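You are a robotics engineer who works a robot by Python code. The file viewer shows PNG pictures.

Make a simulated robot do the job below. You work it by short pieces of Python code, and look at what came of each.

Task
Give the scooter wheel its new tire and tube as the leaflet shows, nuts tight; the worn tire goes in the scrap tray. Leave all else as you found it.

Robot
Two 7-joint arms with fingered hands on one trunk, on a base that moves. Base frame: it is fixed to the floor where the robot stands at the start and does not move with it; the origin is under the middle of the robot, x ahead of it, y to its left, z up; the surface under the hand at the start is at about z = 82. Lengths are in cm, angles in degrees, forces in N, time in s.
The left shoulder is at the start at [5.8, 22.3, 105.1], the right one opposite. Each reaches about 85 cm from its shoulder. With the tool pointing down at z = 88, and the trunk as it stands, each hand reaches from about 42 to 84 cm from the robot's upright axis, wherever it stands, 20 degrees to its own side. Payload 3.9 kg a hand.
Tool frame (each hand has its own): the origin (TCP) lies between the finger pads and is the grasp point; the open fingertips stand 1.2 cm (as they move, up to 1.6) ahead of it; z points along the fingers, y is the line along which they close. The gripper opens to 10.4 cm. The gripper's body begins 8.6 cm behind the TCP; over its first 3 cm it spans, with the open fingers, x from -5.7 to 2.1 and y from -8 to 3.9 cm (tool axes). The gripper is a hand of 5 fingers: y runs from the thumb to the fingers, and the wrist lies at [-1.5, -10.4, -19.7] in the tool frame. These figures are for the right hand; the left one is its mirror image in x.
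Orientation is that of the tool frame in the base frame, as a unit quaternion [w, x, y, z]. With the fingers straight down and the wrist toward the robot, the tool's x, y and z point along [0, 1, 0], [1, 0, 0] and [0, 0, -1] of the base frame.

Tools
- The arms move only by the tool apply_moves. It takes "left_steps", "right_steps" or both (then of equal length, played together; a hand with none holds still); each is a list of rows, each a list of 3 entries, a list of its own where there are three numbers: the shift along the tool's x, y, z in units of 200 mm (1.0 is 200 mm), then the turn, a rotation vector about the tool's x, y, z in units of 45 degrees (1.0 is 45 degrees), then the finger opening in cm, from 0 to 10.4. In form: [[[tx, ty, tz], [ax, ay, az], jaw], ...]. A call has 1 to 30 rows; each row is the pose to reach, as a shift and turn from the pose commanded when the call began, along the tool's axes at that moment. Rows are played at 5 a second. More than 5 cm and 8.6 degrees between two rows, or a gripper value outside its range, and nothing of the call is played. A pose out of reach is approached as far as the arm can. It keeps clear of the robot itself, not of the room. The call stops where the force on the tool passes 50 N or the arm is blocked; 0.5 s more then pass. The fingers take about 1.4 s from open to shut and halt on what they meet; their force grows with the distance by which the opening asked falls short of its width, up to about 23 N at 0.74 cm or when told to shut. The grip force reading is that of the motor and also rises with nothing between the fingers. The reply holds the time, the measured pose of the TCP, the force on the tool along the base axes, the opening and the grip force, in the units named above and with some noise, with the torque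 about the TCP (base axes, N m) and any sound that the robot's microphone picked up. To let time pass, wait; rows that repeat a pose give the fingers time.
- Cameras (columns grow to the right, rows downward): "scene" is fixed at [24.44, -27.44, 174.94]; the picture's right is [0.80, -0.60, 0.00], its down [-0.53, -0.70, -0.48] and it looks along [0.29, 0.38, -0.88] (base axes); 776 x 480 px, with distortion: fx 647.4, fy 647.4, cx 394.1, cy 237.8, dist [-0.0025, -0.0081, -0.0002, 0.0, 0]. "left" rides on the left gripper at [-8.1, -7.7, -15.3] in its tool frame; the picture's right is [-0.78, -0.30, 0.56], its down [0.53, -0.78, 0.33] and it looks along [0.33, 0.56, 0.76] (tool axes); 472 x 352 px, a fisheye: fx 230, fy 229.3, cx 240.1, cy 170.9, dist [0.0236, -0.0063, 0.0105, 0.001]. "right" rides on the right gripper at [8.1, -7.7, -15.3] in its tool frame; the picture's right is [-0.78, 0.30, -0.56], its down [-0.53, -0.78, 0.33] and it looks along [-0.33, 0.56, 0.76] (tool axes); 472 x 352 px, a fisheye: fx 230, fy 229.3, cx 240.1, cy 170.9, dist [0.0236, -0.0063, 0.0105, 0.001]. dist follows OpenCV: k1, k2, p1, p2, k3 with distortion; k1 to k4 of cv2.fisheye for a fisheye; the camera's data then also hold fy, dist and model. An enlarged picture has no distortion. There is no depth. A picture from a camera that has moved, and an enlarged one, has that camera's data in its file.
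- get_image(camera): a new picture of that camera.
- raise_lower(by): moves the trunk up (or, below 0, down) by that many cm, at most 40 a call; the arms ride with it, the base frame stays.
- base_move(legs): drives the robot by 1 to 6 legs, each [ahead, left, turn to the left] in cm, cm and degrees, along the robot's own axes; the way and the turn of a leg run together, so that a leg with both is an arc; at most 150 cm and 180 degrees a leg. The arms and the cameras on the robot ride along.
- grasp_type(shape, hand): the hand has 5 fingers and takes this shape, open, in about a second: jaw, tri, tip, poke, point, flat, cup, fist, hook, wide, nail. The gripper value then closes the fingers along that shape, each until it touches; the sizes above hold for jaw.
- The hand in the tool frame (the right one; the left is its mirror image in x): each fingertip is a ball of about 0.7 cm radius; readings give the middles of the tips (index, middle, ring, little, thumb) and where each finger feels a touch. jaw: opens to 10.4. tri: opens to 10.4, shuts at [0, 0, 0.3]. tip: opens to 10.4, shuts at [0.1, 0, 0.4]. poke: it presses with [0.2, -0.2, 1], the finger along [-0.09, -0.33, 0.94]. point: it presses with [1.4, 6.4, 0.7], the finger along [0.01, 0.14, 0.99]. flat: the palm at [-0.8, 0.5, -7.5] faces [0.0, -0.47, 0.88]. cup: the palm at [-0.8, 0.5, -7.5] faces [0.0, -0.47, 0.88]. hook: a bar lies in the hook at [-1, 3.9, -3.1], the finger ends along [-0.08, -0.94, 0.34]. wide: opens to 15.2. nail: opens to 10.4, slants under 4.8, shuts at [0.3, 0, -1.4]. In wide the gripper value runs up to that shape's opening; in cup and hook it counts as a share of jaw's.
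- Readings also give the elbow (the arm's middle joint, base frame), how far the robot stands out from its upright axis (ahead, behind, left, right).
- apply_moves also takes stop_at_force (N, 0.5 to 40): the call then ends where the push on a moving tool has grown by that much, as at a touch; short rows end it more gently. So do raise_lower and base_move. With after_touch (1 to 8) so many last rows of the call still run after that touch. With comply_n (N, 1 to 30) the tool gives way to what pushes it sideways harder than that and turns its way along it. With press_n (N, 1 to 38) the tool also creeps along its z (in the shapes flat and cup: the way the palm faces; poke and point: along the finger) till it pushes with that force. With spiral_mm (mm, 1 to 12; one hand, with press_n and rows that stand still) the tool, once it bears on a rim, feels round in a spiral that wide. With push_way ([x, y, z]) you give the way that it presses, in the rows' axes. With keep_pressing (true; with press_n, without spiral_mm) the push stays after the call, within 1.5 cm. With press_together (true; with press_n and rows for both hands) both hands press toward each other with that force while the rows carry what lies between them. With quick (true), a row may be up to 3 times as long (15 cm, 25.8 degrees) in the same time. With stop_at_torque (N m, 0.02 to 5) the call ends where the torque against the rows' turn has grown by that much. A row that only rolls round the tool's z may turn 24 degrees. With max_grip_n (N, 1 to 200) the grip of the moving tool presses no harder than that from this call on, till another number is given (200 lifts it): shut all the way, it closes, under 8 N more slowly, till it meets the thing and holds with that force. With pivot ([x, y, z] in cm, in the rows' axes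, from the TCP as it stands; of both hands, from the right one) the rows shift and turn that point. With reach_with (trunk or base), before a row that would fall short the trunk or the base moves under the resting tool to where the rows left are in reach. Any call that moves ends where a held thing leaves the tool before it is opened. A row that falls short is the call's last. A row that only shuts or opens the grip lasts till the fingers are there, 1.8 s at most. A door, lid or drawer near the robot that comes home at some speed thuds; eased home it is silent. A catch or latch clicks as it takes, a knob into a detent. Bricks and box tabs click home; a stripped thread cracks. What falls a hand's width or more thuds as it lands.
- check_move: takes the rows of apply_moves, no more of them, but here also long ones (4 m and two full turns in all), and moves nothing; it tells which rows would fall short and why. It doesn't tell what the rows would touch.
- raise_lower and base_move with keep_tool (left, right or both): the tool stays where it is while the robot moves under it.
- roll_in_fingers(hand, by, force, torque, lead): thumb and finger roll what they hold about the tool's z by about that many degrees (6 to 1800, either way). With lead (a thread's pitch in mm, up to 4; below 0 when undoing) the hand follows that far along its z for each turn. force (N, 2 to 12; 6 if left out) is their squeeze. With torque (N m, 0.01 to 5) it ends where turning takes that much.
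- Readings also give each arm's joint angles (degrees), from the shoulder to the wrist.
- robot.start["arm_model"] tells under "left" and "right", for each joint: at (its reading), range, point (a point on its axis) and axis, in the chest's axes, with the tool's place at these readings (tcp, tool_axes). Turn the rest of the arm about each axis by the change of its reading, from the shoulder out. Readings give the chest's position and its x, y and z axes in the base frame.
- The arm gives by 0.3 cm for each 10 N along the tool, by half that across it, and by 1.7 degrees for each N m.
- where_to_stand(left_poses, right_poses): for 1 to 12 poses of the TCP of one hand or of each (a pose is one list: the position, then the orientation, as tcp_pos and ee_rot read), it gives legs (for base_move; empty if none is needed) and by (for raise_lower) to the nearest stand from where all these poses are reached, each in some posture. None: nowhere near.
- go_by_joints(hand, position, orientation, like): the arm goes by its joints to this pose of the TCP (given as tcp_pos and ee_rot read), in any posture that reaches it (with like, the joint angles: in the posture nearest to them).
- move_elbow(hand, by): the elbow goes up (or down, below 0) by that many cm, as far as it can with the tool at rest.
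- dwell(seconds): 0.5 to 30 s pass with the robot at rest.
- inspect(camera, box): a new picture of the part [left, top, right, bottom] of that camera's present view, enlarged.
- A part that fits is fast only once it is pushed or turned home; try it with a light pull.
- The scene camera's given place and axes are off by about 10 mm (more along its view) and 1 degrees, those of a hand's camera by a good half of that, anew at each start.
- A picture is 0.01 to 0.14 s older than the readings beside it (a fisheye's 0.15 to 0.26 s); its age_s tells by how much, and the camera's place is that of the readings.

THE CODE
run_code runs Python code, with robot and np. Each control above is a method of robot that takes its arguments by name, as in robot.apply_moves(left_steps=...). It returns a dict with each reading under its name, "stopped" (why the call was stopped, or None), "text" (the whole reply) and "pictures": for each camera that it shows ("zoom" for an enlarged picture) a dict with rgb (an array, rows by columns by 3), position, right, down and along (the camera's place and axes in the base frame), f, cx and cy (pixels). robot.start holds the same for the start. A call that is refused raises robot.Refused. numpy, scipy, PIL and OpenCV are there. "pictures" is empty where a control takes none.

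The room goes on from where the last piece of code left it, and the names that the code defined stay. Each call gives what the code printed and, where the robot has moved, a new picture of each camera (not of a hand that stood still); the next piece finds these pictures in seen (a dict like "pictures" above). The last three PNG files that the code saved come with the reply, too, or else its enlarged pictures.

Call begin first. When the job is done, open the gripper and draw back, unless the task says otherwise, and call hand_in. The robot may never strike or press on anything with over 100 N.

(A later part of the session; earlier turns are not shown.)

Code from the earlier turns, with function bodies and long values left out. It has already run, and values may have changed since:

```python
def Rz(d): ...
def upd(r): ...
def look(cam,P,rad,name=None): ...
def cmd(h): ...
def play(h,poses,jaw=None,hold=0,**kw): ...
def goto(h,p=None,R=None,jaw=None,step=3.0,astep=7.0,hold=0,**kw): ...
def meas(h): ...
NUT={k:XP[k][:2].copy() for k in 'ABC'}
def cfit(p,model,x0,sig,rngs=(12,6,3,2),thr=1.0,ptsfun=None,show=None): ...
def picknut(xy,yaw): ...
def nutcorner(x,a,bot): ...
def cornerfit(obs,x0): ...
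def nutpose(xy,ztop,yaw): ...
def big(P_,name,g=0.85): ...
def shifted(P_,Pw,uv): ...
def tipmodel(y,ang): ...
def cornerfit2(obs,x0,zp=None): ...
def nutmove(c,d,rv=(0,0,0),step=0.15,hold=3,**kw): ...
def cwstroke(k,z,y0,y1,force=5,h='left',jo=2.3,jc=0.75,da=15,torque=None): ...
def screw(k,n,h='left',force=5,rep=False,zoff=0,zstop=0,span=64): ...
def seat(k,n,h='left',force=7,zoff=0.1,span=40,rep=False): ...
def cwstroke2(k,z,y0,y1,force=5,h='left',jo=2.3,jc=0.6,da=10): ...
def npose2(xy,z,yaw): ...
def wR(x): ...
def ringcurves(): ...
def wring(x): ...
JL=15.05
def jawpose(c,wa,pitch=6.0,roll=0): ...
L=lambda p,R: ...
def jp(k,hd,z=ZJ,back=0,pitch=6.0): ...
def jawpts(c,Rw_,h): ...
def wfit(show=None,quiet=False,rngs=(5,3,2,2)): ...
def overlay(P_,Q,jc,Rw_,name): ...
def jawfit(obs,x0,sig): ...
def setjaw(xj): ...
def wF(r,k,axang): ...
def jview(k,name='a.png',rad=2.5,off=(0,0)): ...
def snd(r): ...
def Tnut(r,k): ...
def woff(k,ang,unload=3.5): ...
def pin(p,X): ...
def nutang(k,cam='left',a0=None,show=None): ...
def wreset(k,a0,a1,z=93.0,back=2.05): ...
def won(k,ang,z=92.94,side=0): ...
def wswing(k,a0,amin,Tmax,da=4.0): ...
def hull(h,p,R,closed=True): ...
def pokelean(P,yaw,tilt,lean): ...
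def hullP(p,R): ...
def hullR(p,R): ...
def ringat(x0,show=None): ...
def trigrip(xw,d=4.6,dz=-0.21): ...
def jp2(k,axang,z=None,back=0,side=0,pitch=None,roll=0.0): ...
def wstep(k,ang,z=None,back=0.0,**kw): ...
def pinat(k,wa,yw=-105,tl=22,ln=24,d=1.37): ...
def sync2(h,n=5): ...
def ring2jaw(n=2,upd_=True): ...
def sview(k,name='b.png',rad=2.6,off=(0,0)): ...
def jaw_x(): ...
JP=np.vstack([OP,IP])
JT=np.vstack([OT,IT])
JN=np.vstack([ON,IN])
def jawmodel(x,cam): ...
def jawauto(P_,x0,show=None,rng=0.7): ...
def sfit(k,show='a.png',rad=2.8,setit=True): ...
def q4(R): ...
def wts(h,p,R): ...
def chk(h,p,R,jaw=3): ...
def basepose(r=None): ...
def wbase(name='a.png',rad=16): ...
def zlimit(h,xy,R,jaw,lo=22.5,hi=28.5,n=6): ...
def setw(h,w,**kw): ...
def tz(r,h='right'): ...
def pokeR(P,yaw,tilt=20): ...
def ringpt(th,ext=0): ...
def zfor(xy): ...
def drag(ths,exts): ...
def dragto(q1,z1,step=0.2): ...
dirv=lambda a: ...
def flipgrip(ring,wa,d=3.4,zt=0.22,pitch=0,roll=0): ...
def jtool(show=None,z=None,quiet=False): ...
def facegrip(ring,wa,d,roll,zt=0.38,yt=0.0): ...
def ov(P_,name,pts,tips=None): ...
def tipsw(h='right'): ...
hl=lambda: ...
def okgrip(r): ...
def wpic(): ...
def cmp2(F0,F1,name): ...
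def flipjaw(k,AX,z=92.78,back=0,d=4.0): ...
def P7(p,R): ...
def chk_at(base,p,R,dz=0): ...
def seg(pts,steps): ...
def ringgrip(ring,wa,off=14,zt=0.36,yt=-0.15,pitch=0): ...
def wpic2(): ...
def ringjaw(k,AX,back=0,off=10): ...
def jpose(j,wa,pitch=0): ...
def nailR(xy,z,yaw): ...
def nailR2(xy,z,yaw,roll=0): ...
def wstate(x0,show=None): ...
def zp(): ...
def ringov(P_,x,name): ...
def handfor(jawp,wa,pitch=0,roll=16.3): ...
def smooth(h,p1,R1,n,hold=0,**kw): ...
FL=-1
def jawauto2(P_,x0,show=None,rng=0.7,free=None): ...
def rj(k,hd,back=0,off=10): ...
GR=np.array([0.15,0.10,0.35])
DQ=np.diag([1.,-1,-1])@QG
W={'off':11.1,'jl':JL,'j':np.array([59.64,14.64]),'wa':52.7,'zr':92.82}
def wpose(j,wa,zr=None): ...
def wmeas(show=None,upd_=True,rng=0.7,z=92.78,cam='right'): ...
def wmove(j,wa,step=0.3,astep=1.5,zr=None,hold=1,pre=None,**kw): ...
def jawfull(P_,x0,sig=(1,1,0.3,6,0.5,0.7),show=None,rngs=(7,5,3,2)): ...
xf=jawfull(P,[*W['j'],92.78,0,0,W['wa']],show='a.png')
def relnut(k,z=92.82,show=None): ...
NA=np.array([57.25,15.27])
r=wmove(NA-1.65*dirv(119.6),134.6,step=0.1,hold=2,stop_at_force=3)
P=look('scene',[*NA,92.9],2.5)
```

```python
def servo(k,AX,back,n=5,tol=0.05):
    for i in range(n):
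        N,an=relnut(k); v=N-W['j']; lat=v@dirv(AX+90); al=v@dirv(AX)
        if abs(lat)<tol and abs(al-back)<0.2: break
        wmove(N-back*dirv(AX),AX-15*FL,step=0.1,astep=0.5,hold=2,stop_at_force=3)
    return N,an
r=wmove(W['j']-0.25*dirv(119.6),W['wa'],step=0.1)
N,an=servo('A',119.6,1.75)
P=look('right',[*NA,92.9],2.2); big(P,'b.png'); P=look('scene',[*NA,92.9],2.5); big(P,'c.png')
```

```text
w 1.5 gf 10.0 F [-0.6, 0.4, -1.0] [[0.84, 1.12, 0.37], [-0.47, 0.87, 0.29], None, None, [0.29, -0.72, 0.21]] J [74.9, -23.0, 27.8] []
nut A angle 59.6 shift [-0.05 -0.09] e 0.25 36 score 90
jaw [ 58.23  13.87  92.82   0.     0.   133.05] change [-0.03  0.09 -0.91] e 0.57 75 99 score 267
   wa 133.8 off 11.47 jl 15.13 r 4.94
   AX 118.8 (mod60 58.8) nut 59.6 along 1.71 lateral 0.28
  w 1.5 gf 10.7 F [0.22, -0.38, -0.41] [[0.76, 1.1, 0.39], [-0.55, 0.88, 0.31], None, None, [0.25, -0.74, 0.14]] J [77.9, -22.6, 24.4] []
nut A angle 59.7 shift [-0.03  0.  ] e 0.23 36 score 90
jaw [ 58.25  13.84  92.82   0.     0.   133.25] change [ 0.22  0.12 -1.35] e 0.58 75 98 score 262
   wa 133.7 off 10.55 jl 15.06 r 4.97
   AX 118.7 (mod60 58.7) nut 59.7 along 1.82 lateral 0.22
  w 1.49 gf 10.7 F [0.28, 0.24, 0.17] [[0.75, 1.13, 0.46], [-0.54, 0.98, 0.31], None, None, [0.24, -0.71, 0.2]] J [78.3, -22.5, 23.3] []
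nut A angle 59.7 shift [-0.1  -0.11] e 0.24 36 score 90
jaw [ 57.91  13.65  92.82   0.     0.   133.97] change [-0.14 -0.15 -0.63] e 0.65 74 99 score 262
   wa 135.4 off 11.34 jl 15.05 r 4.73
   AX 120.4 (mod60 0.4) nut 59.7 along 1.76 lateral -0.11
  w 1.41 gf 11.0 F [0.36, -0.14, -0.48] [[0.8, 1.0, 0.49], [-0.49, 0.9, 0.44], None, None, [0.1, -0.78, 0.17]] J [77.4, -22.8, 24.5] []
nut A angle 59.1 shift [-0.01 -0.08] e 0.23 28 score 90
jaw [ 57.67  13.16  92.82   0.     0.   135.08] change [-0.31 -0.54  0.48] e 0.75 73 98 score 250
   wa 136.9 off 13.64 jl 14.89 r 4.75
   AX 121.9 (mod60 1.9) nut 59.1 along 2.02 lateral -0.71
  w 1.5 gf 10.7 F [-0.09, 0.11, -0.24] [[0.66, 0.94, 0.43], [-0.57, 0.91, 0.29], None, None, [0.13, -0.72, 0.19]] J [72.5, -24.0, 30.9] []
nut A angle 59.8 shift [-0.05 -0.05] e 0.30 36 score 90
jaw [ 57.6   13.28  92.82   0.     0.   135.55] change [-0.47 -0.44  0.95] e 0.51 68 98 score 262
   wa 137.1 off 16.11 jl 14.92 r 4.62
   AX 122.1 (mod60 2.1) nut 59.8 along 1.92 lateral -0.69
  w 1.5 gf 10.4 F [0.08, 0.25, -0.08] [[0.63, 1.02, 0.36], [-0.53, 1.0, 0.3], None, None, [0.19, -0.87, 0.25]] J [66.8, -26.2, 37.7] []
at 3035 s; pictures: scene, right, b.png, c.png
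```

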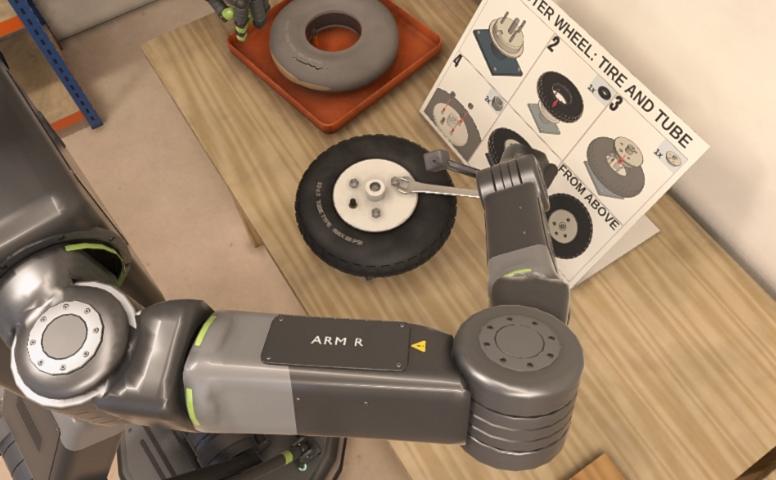

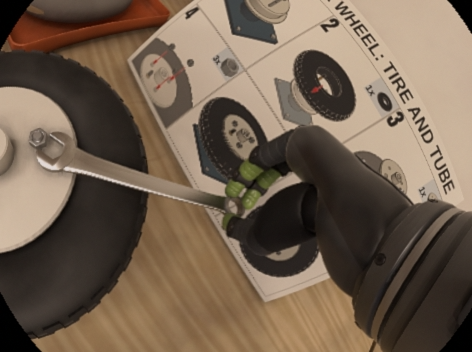

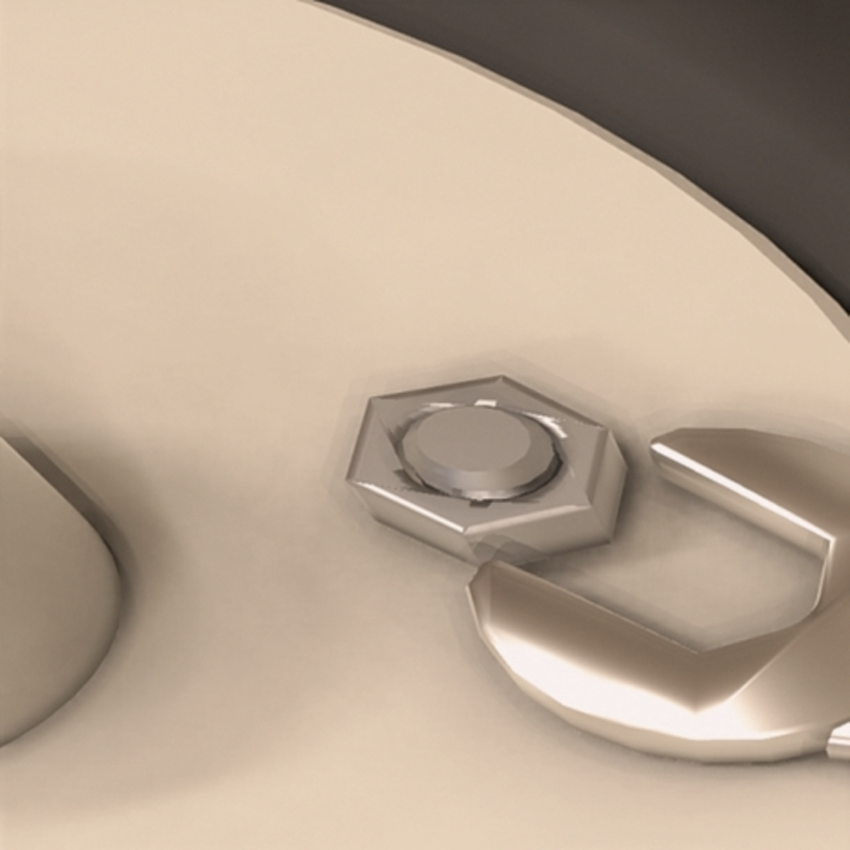

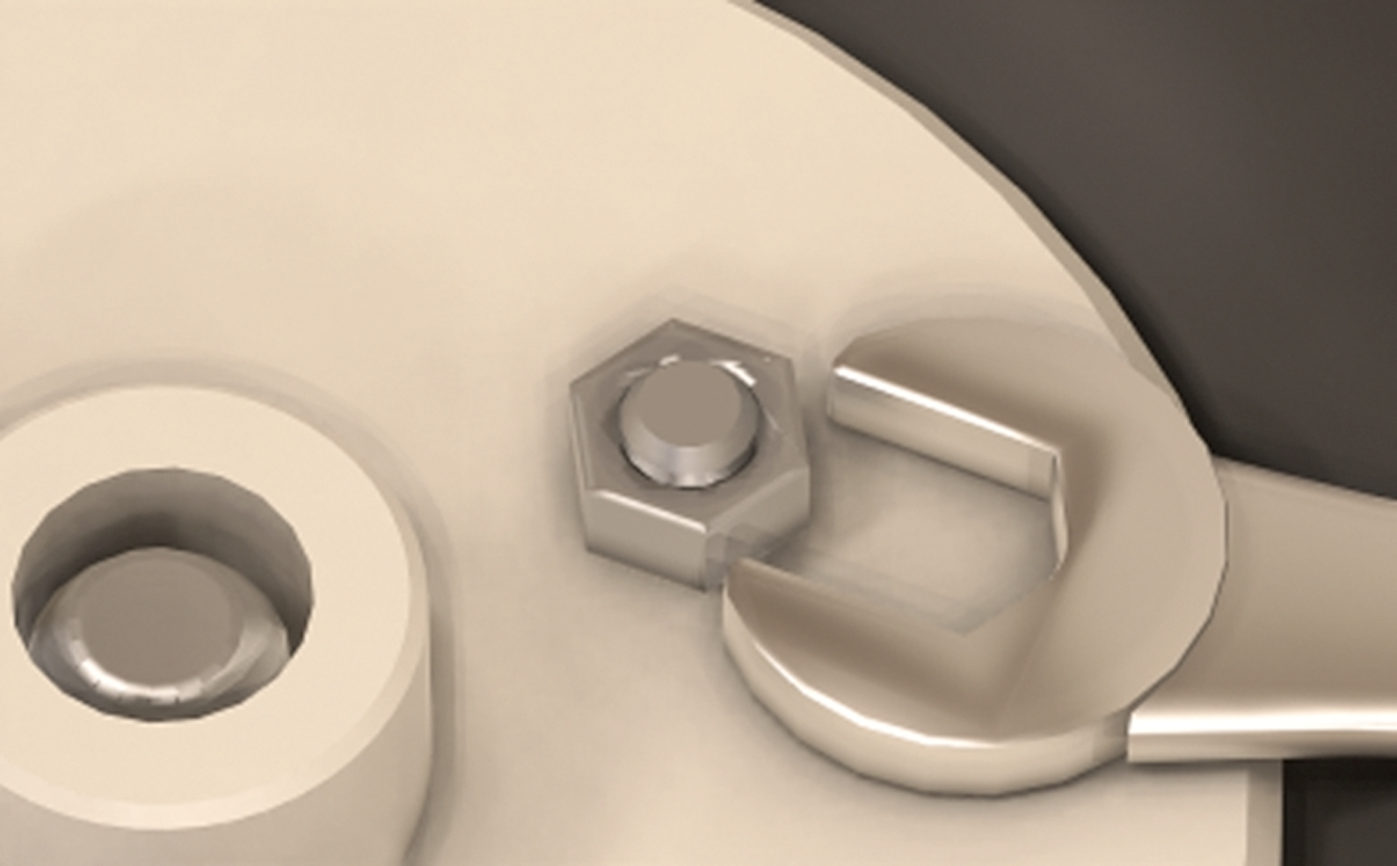

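```python
N,an=relnut('A',show='a.png')
x=ringat([*(W['j']-JL*dirv(W['wa'])),92.95,0,0,W['wa']]); p_,R_=meas('right'); print(R_.T@(x[:3]-p_))
r=upd(robot.dwell(seconds=2)); print(r['right_gripper_width'],tz(r)); N,an=relnut('A')
P=look('right',x[:3],3); big(P,'b.png')
```

```text
nut A angle 59.9 shift [ 0.03 -0.16] e 0.23 36 score 90
jaw [ 58.09  13.75  92.82   0.     0.   134.27] change [ 0.05 -0.   -0.33] e 0.73 75 98 score 248
   wa 134.5 off 15.97 jl 14.88 r 4.85
   AX 119.5 (mod60 59.5) nut 59.9 along 1.65 lateral 0.03
ring [ 68.49   3.11  92.69  -0.25  -0.86 134.49] e 0.18 32
[0.185 0.12  0.369]
1.5 [[0.71, 1.03, 0.42], [-0.49, 0.91, 0.34], None, None, [0.24, -0.86, 0.24]]
nut A angle 59.8 shift [ 0.03 -0.15] e 0.27 36 score 90
jaw [ 58.11  13.84  92.82   0.     0.   134.06] change [ 0.03  0.1  -0.4 ] e 0.78 78 98 score 250
   wa 134.1 off 15.64 jl 14.93 r 4.84
   AX 119.1 (mod60 59.1) nut 59.8 along 1.59 lateral 0.11
at 3037 s; pictures: scene, a.png, b.png
```

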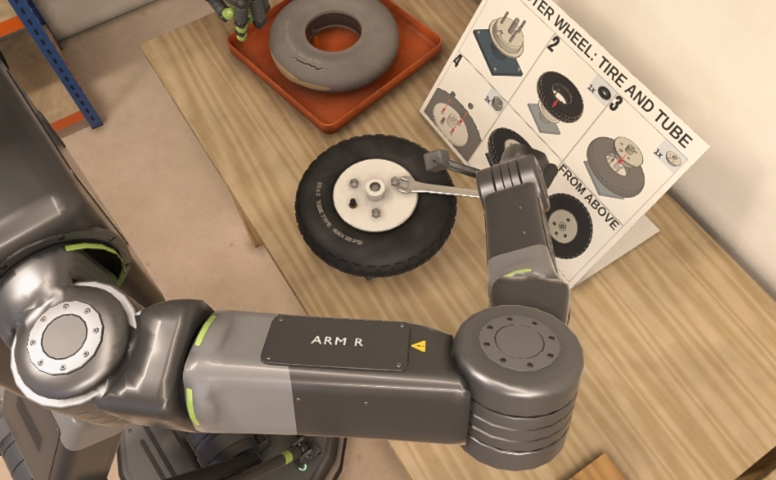

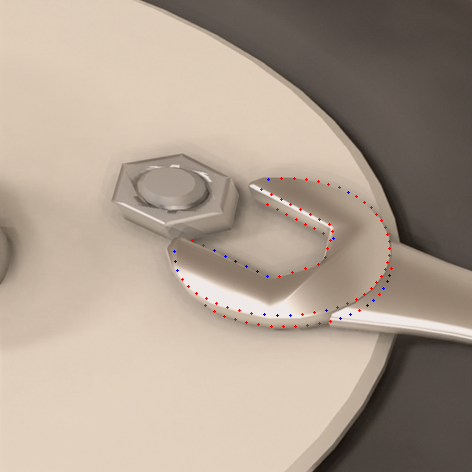

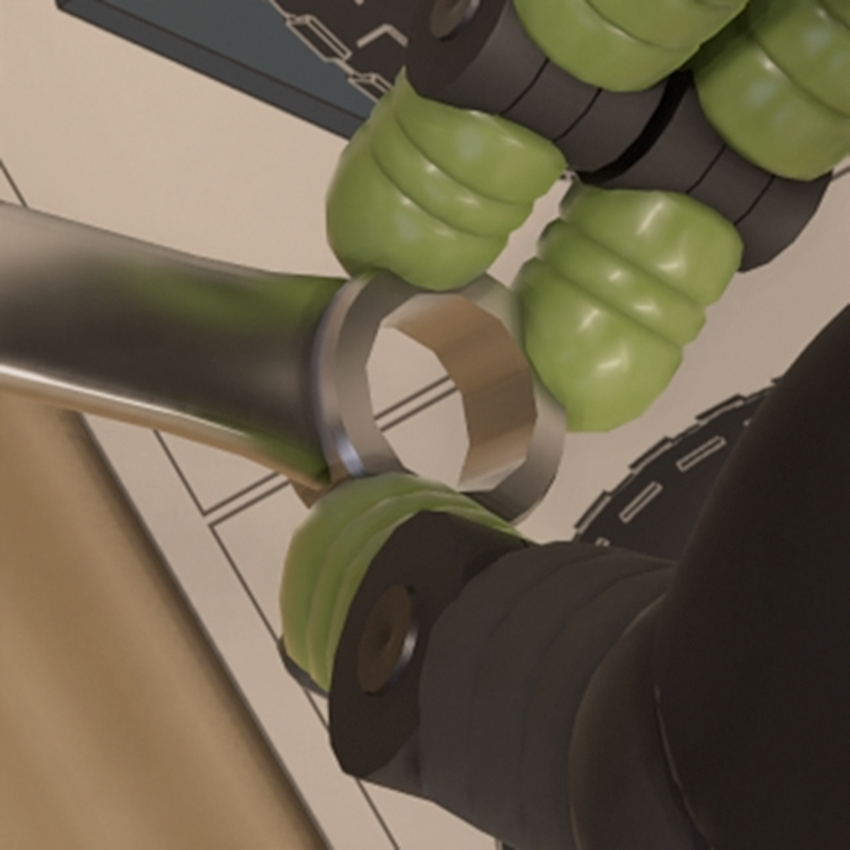

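```python
def slide(d,step=0.1,hold=3,f=3):
    p,R=cmd('right'); r=goto('right',p+np.r_[d,0],R,step=step,hold=hold,stop_at_force=f)
    if r['stopped']: sync2('right',3)
    W['j']=W['j']+(cmd('right')[0]-p)[:2]
    print('  moved',np.round(cmd('right')[0]-p,2),'w',r['right_gripper_width'],'F',r.get('right_mean force',r['right_wrist_force']),tz(r),r['stopped']); return r
r=slide(0.55*dirv(119.6)+0.06*dirv(209.6))
N,an=relnut('A')
v=N-W['j']
if not r['stopped'] and v@dirv(119.6)<1.25:
    r=slide((v@dirv(119.6)-0.0)*dirv(119.6)); N,an=relnut('A',show='a.png')
P=look('right',[*NA,92.9],2.2); big(P,'b.png'); P=look('scene',[*NA,92.9],2.5); big(P,'c.png')
```

```text
moved [-0.32  0.45  0.  ] w 1.49 F [-0.05, -0.24, -0.01] [[0.66, 0.96, 0.46], [-0.56, 0.88, 0.26], None, None, [0.17, -0.77, 0.24]] None
nut A angle 59.9 shift [-0.08 -0.1 ] e 0.45 35 score 89
jaw [ 57.68  14.32  92.82   0.     0.   134.74] change [-0.11  0.03  0.61] e 0.74 71 98 score 248
   wa 134.4 off 15.87 jl 15.03 r 4.27
   AX 119.4 (mod60 59.4) nut 59.9 along 1.05 lateral 0.02
  moved [-0.52  0.92  0.  ] w 1.39 F [1.16, -1.29, 0.0] [[0.82, 1.06, 0.36], [-0.71, 0.94, 0.38], None, None, [0.25, -0.69, 0.25]] None
nut A angle 60.0 shift [0.06 0.06] e 0.26 34 score 90
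jaw [ 57.37  15.24  92.82   0.     0.   135.38] change [0.21 0.   1.02] e 0.72 59 98 score 243
   wa 133.8 off 15.28 jl 14.88 r 3.78
   AX 118.8 (mod60 58.8) nut 60.0 along 0.18 lateral 0.01
at 3042 s; pictures: scene, right, a.png, b.png, c.png
```

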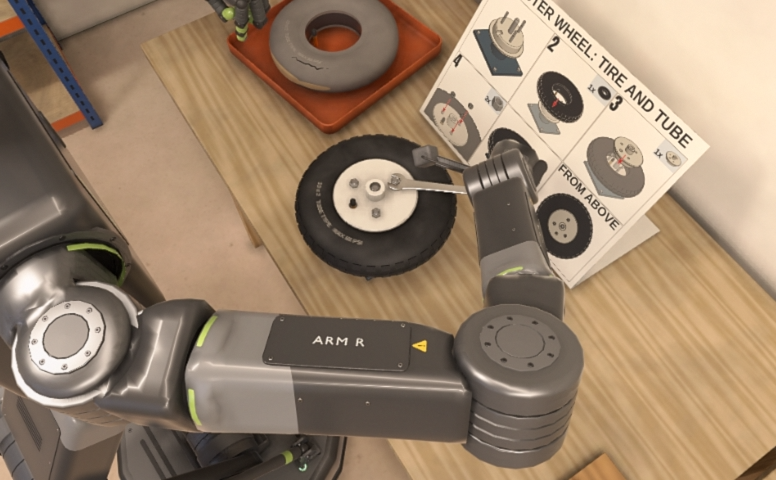

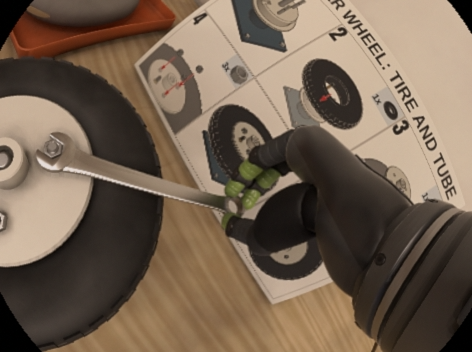

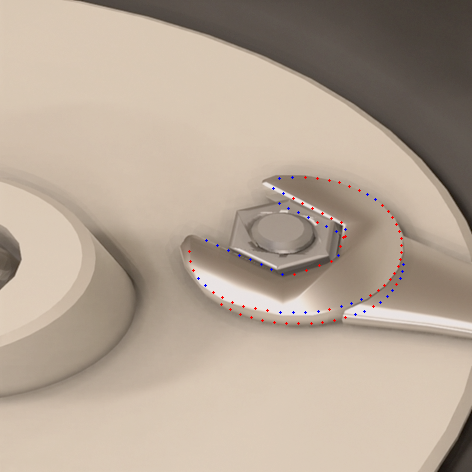

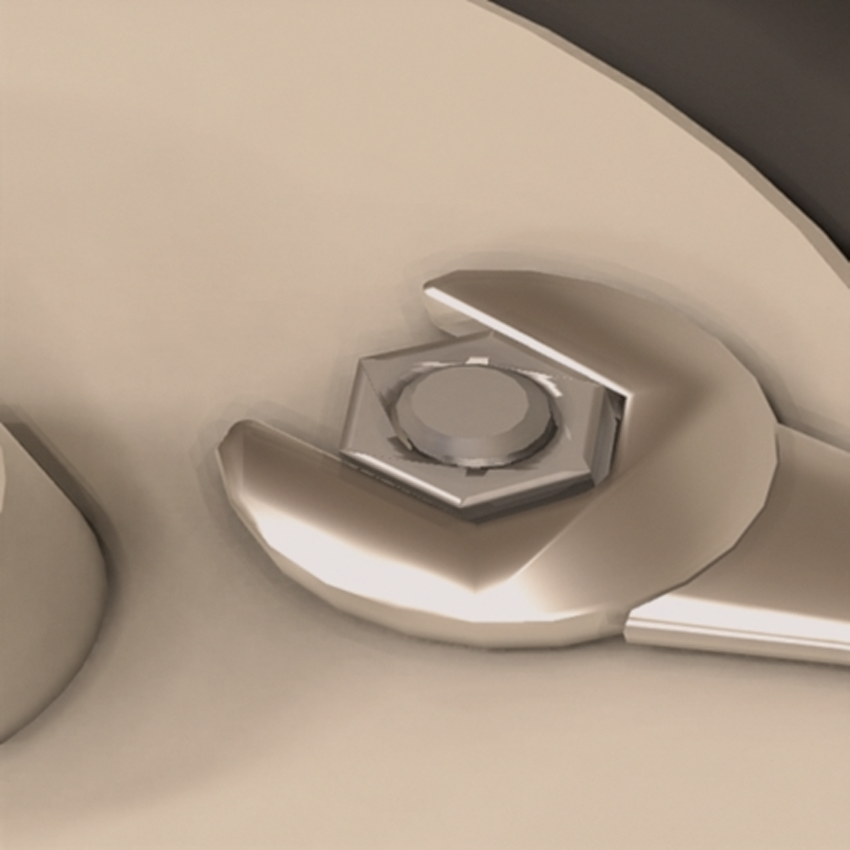

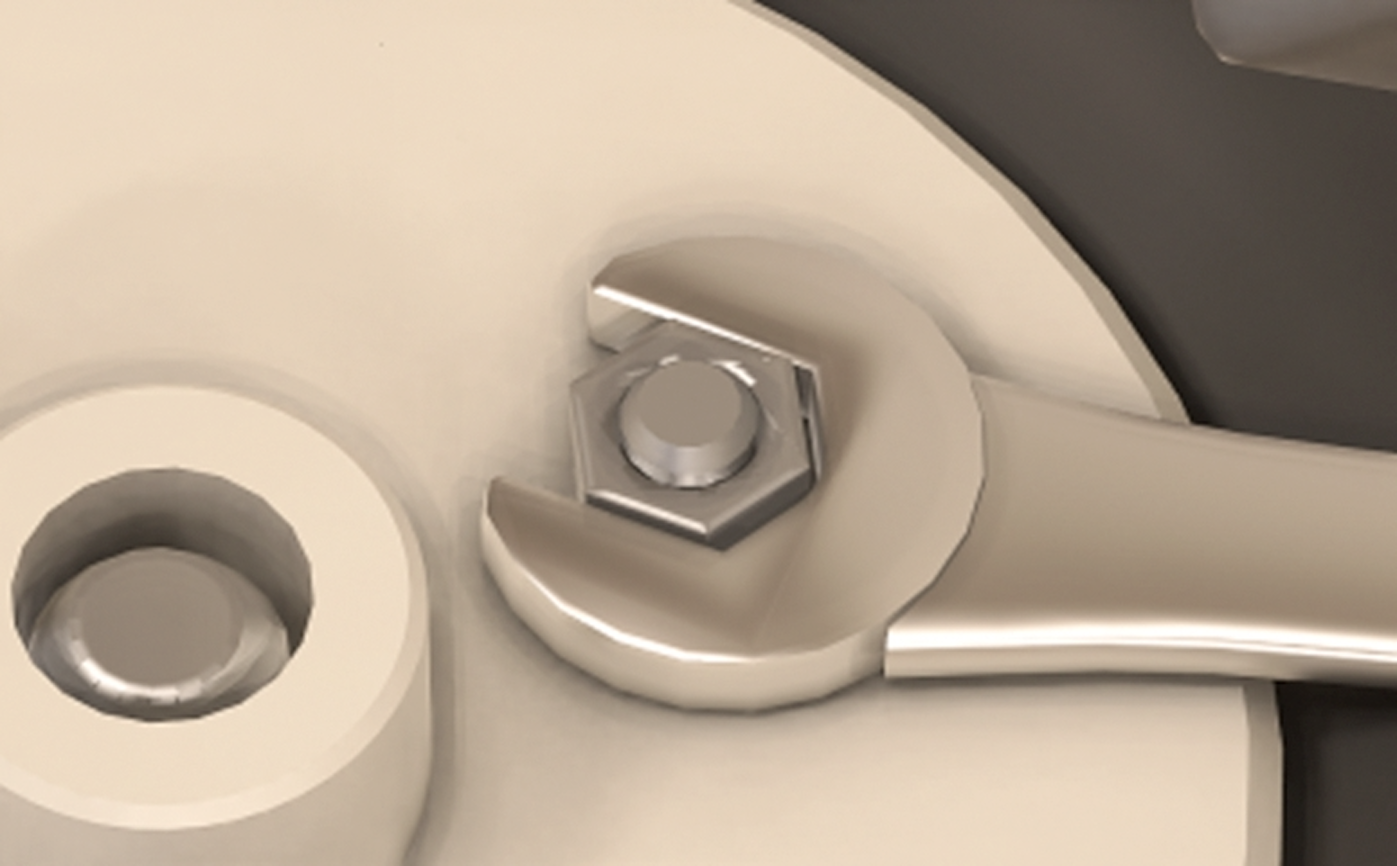

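```python
def seat(k):
    p_,R_=cmd('right'); rg_=p_+R_@GR; v=np.array(NUT[k][:2])-rg_[:2]; wa_=np.degrees(np.arctan2(v[1],v[0])); Rh=R_@DQ.T; ha=np.degrees(np.arctan2(Rh[1,0],Rh[0,0]))
    W.update(j=np.array(NUT[k][:2],float),jl=np.linalg.norm(v),off=(wa_-ha+180)%360-180,wa=W['wa']+(wa_-W['wa']+180)%360-180); print(W)
LOG={'A':[],'B':[],'C':[]}
def swing(k,to,st=10,tmax=1.0,astep=1.5,f=10):
    while W['wa']>to+0.01:
        wa=max(to,W['wa']-st); w0=W['wa']; n=int(np.ceil((w0-wa)/astep))
        r=play('right',[wpose(W['j'],w0+(wa-w0)*(i+1)/n) for i in range(n)],None,3,stop_at_force=f)
        if r['stopped']: print('STOPPED',r['stopped']); sync2('right',3); seat(k); return r
        W['wa']=wa; F=np.array(r['right_mean force']); T=Tnut(r,k); LOG[k].append((wa,T))
        print('wa %.0f T %.2f Ft %.2f Fa %.2f Fz %.2f w %.2f gf %.1f'%(wa,T,F[:2]@dirv(wa-90),-F[:2]@dirv(wa),F[2],r['right_gripper_width'],r['right_gripper_force']),tz(r),r['right_joint angles'][5:],snd(r))
        if snd(r) or T>tmax or r['right_gripper_width']<1.0: break
    return r
seat('A')
r=swing('A',W['wa']-40)
P=look('right',[*NA,92.9],2.2); big(P,'b.png'); nutang('A','right')
```

```text
{'off': np.float64(15.465707580344628), 'jl': np.float64(15.05078849328006), 'j': array([57.219, 15.327]), 'wa': np.float64(133.95426868620837), 'zr': 92.82}
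wa 124 T 0.03 Ft 0.10 Fa 2.57 Fz -0.23 w 1.34 gf 15.0 [[0.86, 1.04, 0.43], [-0.5, 0.99, 0.33], None, None, [0.1, -0.7, 0.16]] [-37.7, 60.0] []
wa 114 T 0.06 Ft 0.34 Fa 1.94 Fz -0.05 w 1.35 gf 14.6 [[0.76, 1.12, 0.43], [-0.55, 0.96, 0.21], None, None, [0.19, -0.73, 0.2]] [-48.2, 73.5] []
wa 104 T 0.15 Ft 0.92 Fa 1.99 Fz 0.15 w 1.35 gf 15.3 [[0.78, 1.11, 0.3], [-0.62, 0.9, 0.3], None, None, [0.22, -0.7, 0.17]] [-58.8, 85.9] []
wa 94 T 0.09 Ft 0.34 Fa 2.67 Fz -0.08 w 1.35 gf 15.2 [[0.8, 1.11, 0.39], [-0.58, 0.94, 0.37], None, None, [0.21, -0.64, 0.18]] [-70.8, 97.3] []
nut A angle 22.9 shift [0.03 0.06] e 0.20 32 score 89
at 3051 s; pictures: scene, right, b.png
```

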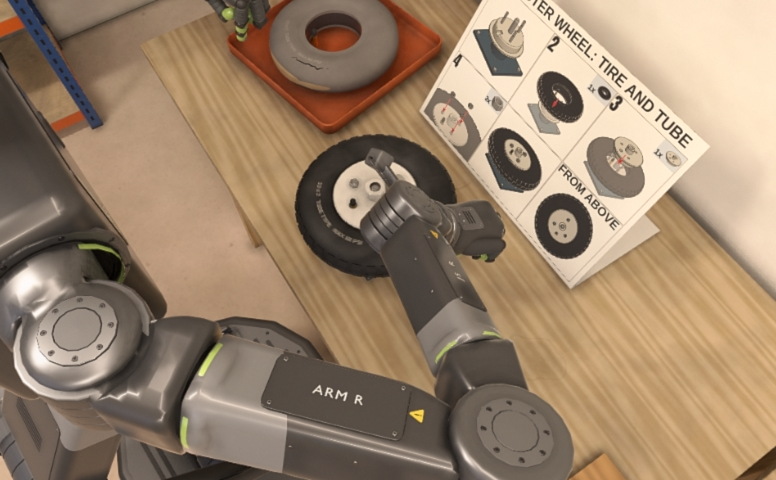

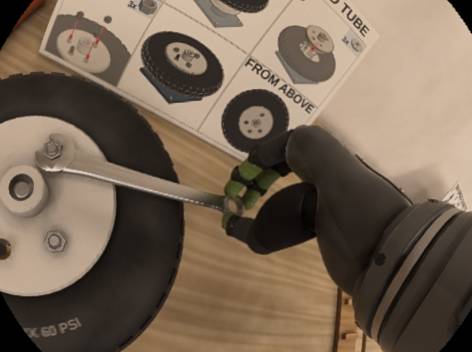

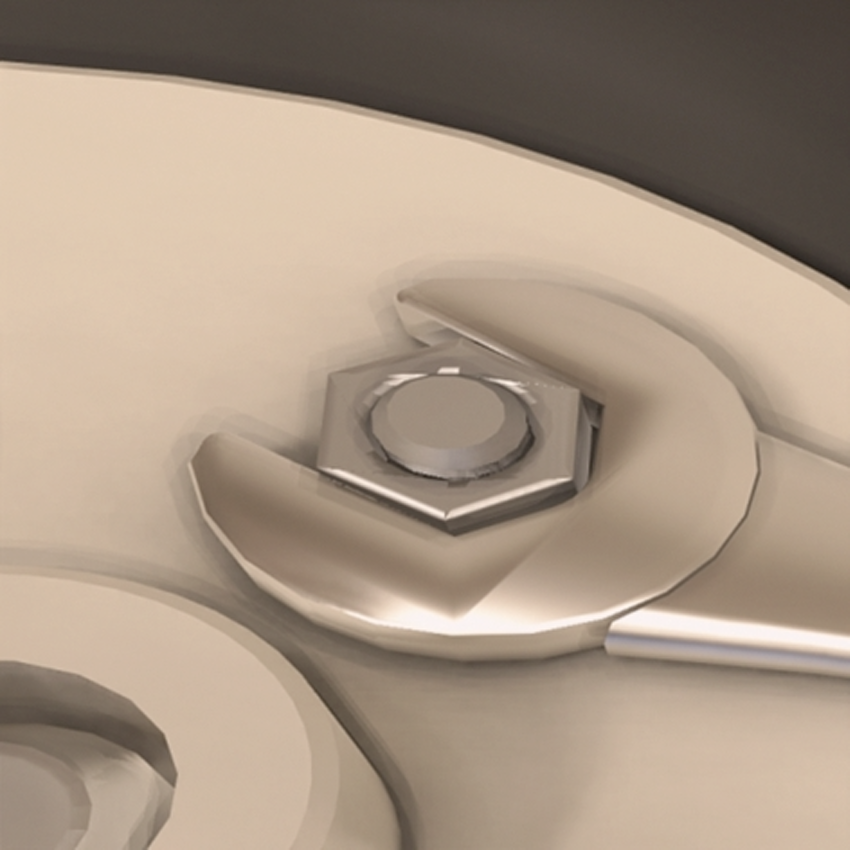

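```python
print([(wa,chk('right',*wpose(W['j'],wa))) for wa in (60,56,52,48,44)])
r=swing('A',58,st=9)
P=look('right',[*NA,92.9],2.2); big(P,'b.png'); nutang('A','right')
```

```text
[(60, 'OK'), (56, 'OK'), (52, 'OK'), (48, 'OK'), (44, 'OK')]
wa 85 T 0.13 Ft 0.72 Fa 2.71 Fz -0.18 w 1.36 gf 15.7 [[0.76, 1.13, 0.42], [-0.63, 0.88, 0.26], None, None, [0.15, -0.65, 0.17]] [-81.3, 107.8] []
wa 76 T 0.21 Ft 1.09 Fa 2.16 Fz -0.04 w 1.33 gf 15.2 [[0.76, 1.09, 0.4], [-0.51, 0.84, 0.45], None, None, [0.28, -0.67, 0.23]] [-91.7, 117.3] []
wa 67 T 0.18 Ft 1.35 Fa 3.04 Fz 0.06 w 1.34 gf 14.8 [[0.8, 1.13, 0.33], [-0.5, 0.91, 0.42], None, None, [0.28, -0.72, 0.15]] [-102.3, 128.8] []
wa 58 T 0.22 Ft 1.48 Fa 2.75 Fz -0.18 w 1.34 gf 15.0 [[0.77, 1.05, 0.32], [-0.51, 0.84, 0.27], None, None, [0.34, -0.72, 0.22]] [-111.8, 139.4] []
nut A angle 47.4 shift [-0.03  0.08] e 0.29 29 score 88
at 3059 s; pictures: scene, right, b.png
```

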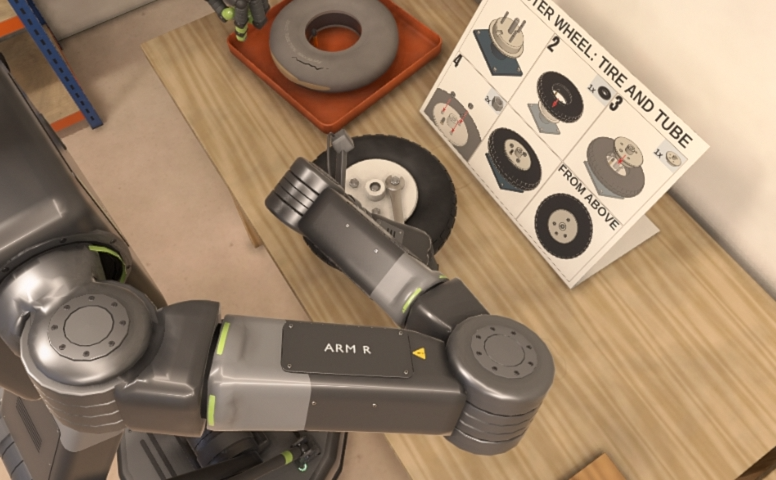

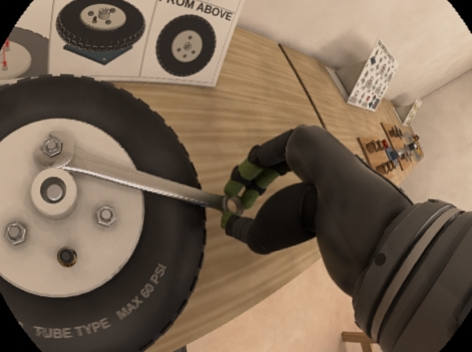

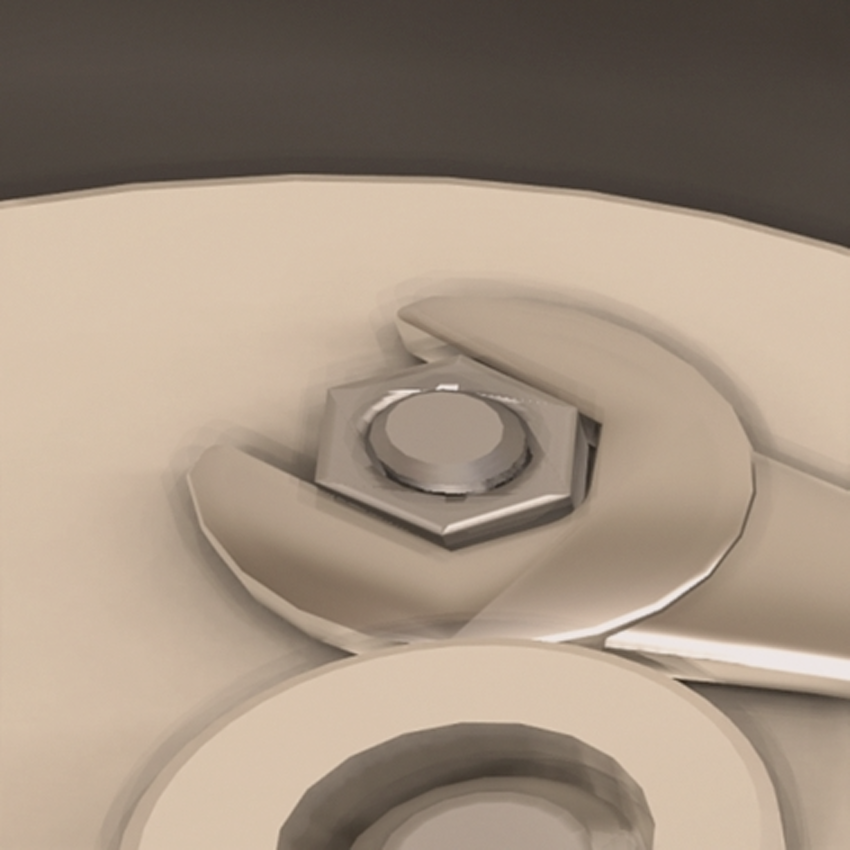

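```python
W['jl']+=0.12
r=wmove(W['j'],65.5,astep=1.0,hold=3,stop_at_force=4); an,_=nutang('A','right')
r=slide(-0.8*dirv(49.5),step=0.1,f=3); wmeas(z=92.82)
r=slide(-0.7*dirv(50),step=0.1,f=3); N,an=relnut('A')
P=look('right',[*NA,92.9],2.6); big(P,'b.png'); P=look('left',[*NA,92.9],3); big(P,'c.png')
```

```text
w 1.46 gf 10.2 F [-0.84, -0.88, -0.63] [[0.84, 0.98, 0.22], [-0.41, 0.79, 0.29], None, None, [0.26, -0.83, 0.32]] J [36.1, -103.1, 129.8] []
nut A angle 48.5 shift [-0.03 -0.01] e 0.47 34 score 88
  moved [-0.37 -0.27  0.03] w 1.21 F [0.1, 2.2, -0.3] [[0.78, 1.12, 0.41], [-0.59, 0.82, 0.27], None, None, [0.22, -0.65, 0.27]] stopped in row 7 (right hand): the force on the tool changed by as much as was asked; the commanded pose now lies on the row's line, as far along as the tool got
jaw [56.86 15.05 92.82  0.    0.   63.1 ] change [ 0.01 -0.01 -2.4 ] e 0.36 58 98 score 222
   wa 65.5 off 15.19 jl 15.17 r 3.29
  moved [-0.45 -0.54  0.  ] w 1.32 F [-0.09, -0.08, -0.46] [[0.77, 1.01, 0.42], [-0.53, 0.78, 0.47], None, None, [0.32, -0.67, 0.3]] None
nut A angle 41.6 shift [-0.27 -0.09] e 0.68 26 score 88
   poor nut fit
jaw [56.56 14.43 92.82  0.    0.   66.55] change [ 0.15 -0.09  1.1 ] e 0.77 56 98 score 215
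   wa 64.8 off 14.51 jl 15.15 r 3.18
   AX 49.8 (mod60 49.8) nut 41.6 along 1.13 lateral 0.06
at 3066 s; pictures: scene, right, b.png, c.png
```

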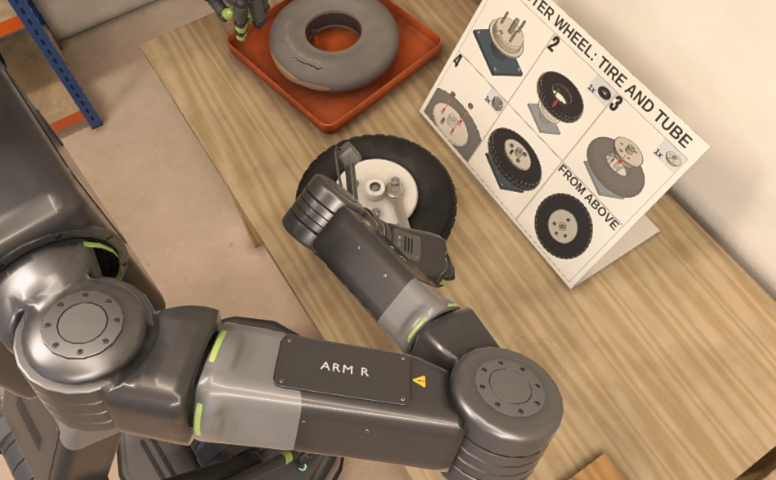

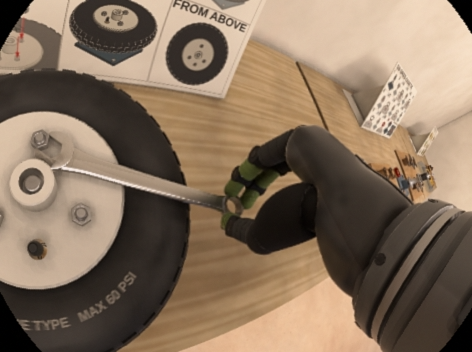

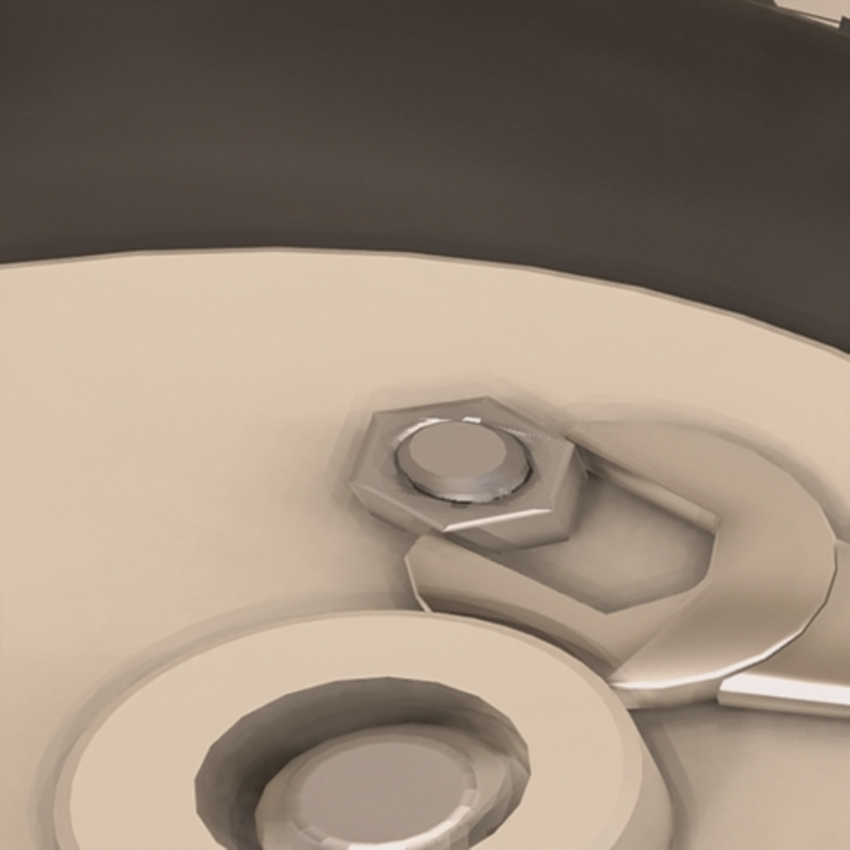

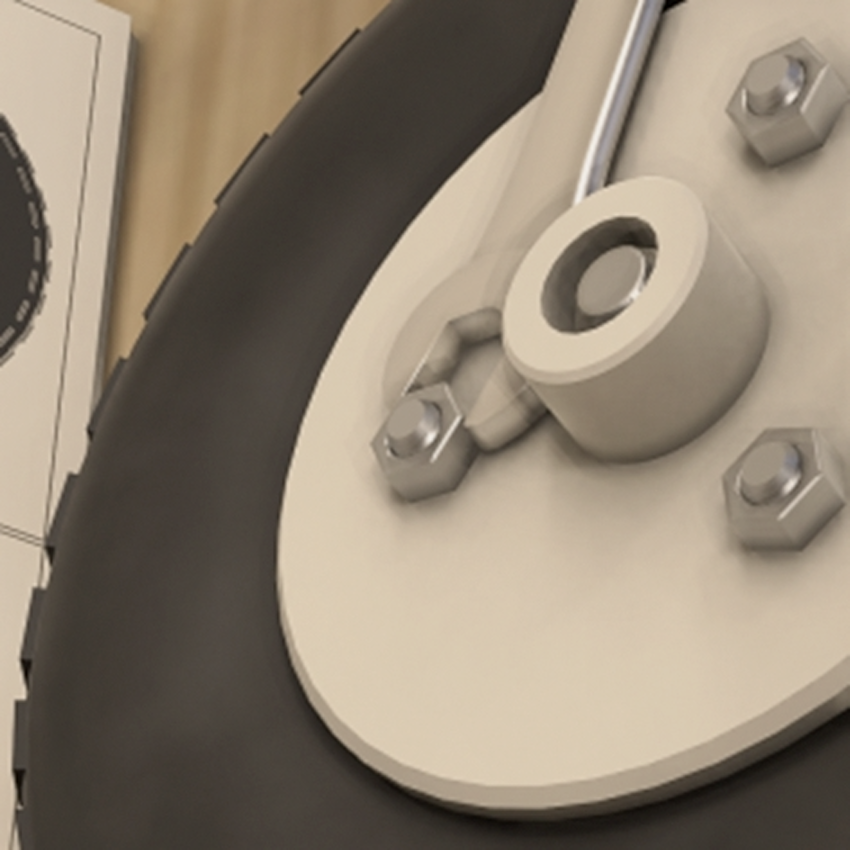

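```python
r=slide(-0.5*dirv(51),step=0.1,f=5)
r=slide(-1.0*dirv(78),step=0.15,f=5); wmeas(z=92.82)
r=wmove([56.9,12.6],80,stop_at_force=5); wmeas(z=92.82)
r=wmove(NA-2.6*dirv(108),123,stop_at_force=5,hold=2); N,an=relnut('A',show='a.png')
P=look('scene',[*NA,92.9],3); big(P,'c.png')
```

```text
moved [-0.31 -0.39  0.  ] w 1.32 F [0.03, -0.14, -0.95] [[0.77, 1.01, 0.38], [-0.62, 0.75, 0.43], None, None, [0.27, -0.71, 0.28]] None
  moved [-0.21 -0.98  0.  ] w 1.32 F [-0.12, 0.18, -0.63] [[0.75, 0.98, 0.37], [-0.51, 0.82, 0.38], None, None, [0.31, -0.73, 0.33]] None
jaw [55.71 13.1  92.82  0.    0.   66.23] change [-0.33  0.04  1.45] e 0.76 71 98 score 247
   wa 66.0 off 15.73 jl 15.05 r 3.27
  w 1.37 gf 9.9 F [0.1, -0.4, -1.6] [[0.78, 0.99, 0.4], [-0.54, 0.86, 0.23], None, None, [0.28, -0.74, 0.26]] J [29.0, -83.9, 111.1] []
jaw [56.91 12.69 92.82  0.    0.   80.15] change [0.01 0.09 0.15] e 0.86 72 98 score 245
   wa 80.0 off 15.75 jl 15.14 r 4.40
STOPPED stopped in row 29 (right hand): the held thing left the tool; the commanded pose is now the measured one
  w 0.08 gf 0.1 F [-0.7, 0.0, 1.1] None J [45.9, -39.0, 61.4] []
nut A angle 47.9 shift [-0.1   0.06] e 0.27 36 score 90
jaw [ 57.88  12.83  92.82   0.     0.   119.77] change [-0.32  0.03  0.02] e 0.49 12 98 score 61
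   wa 120.7 off 16.73 jl 15.33 r 5.09
   AX 105.7 (mod60 45.7) nut 47.9 along 2.67 lateral 0.04
at 3078 s; pictures: scene, right, a.png, c.png
```

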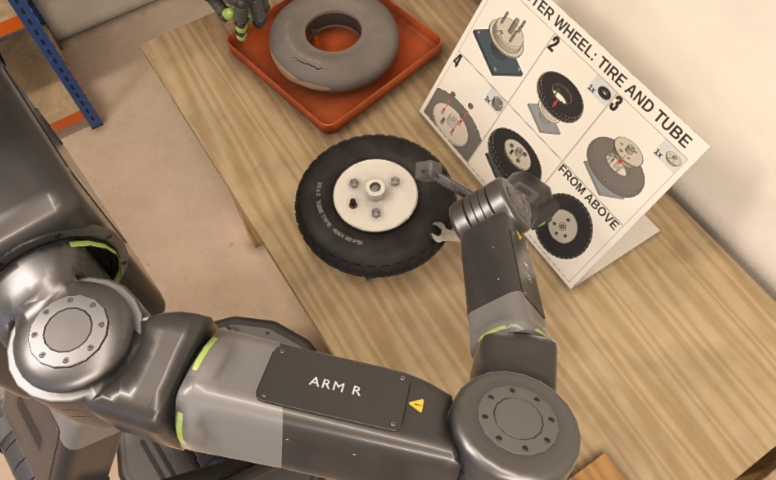

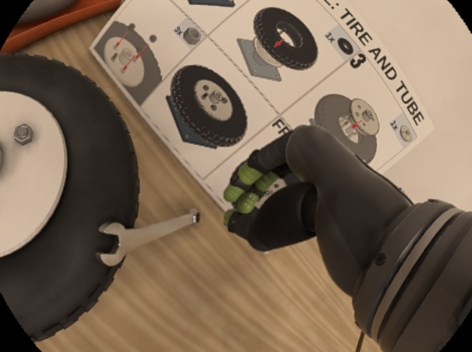

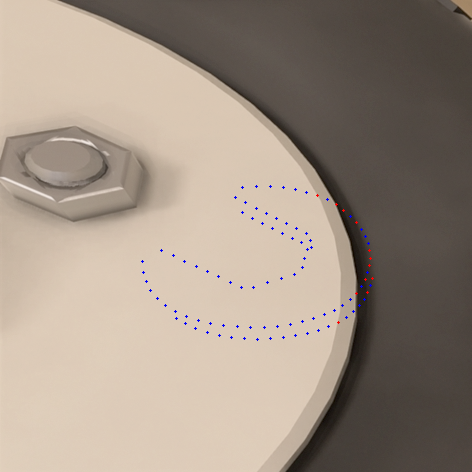

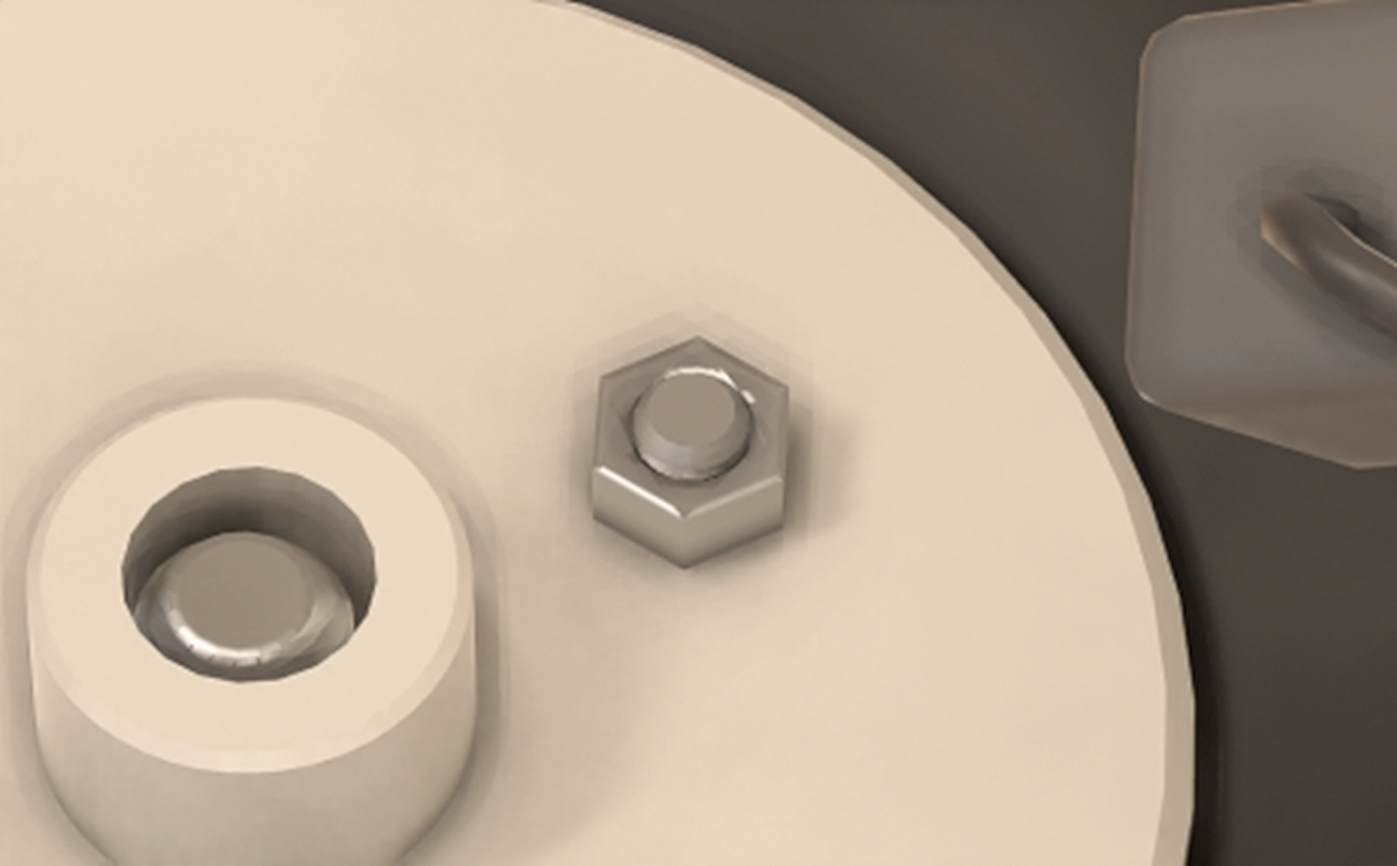

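```python
sync2('right',3); r=setw('right',2.5)
Pr=look('right',[63,2,87],9); big(Pr,'a.png')
Pl=look('left',[63,2,87],9); big(Pl,'b.png')
Ps=look('scene',[63,2,87],9); big(Ps,'c.png')
```

```text
at 3080 s; pictures: scene, right, a.png, b.png, c.png
```

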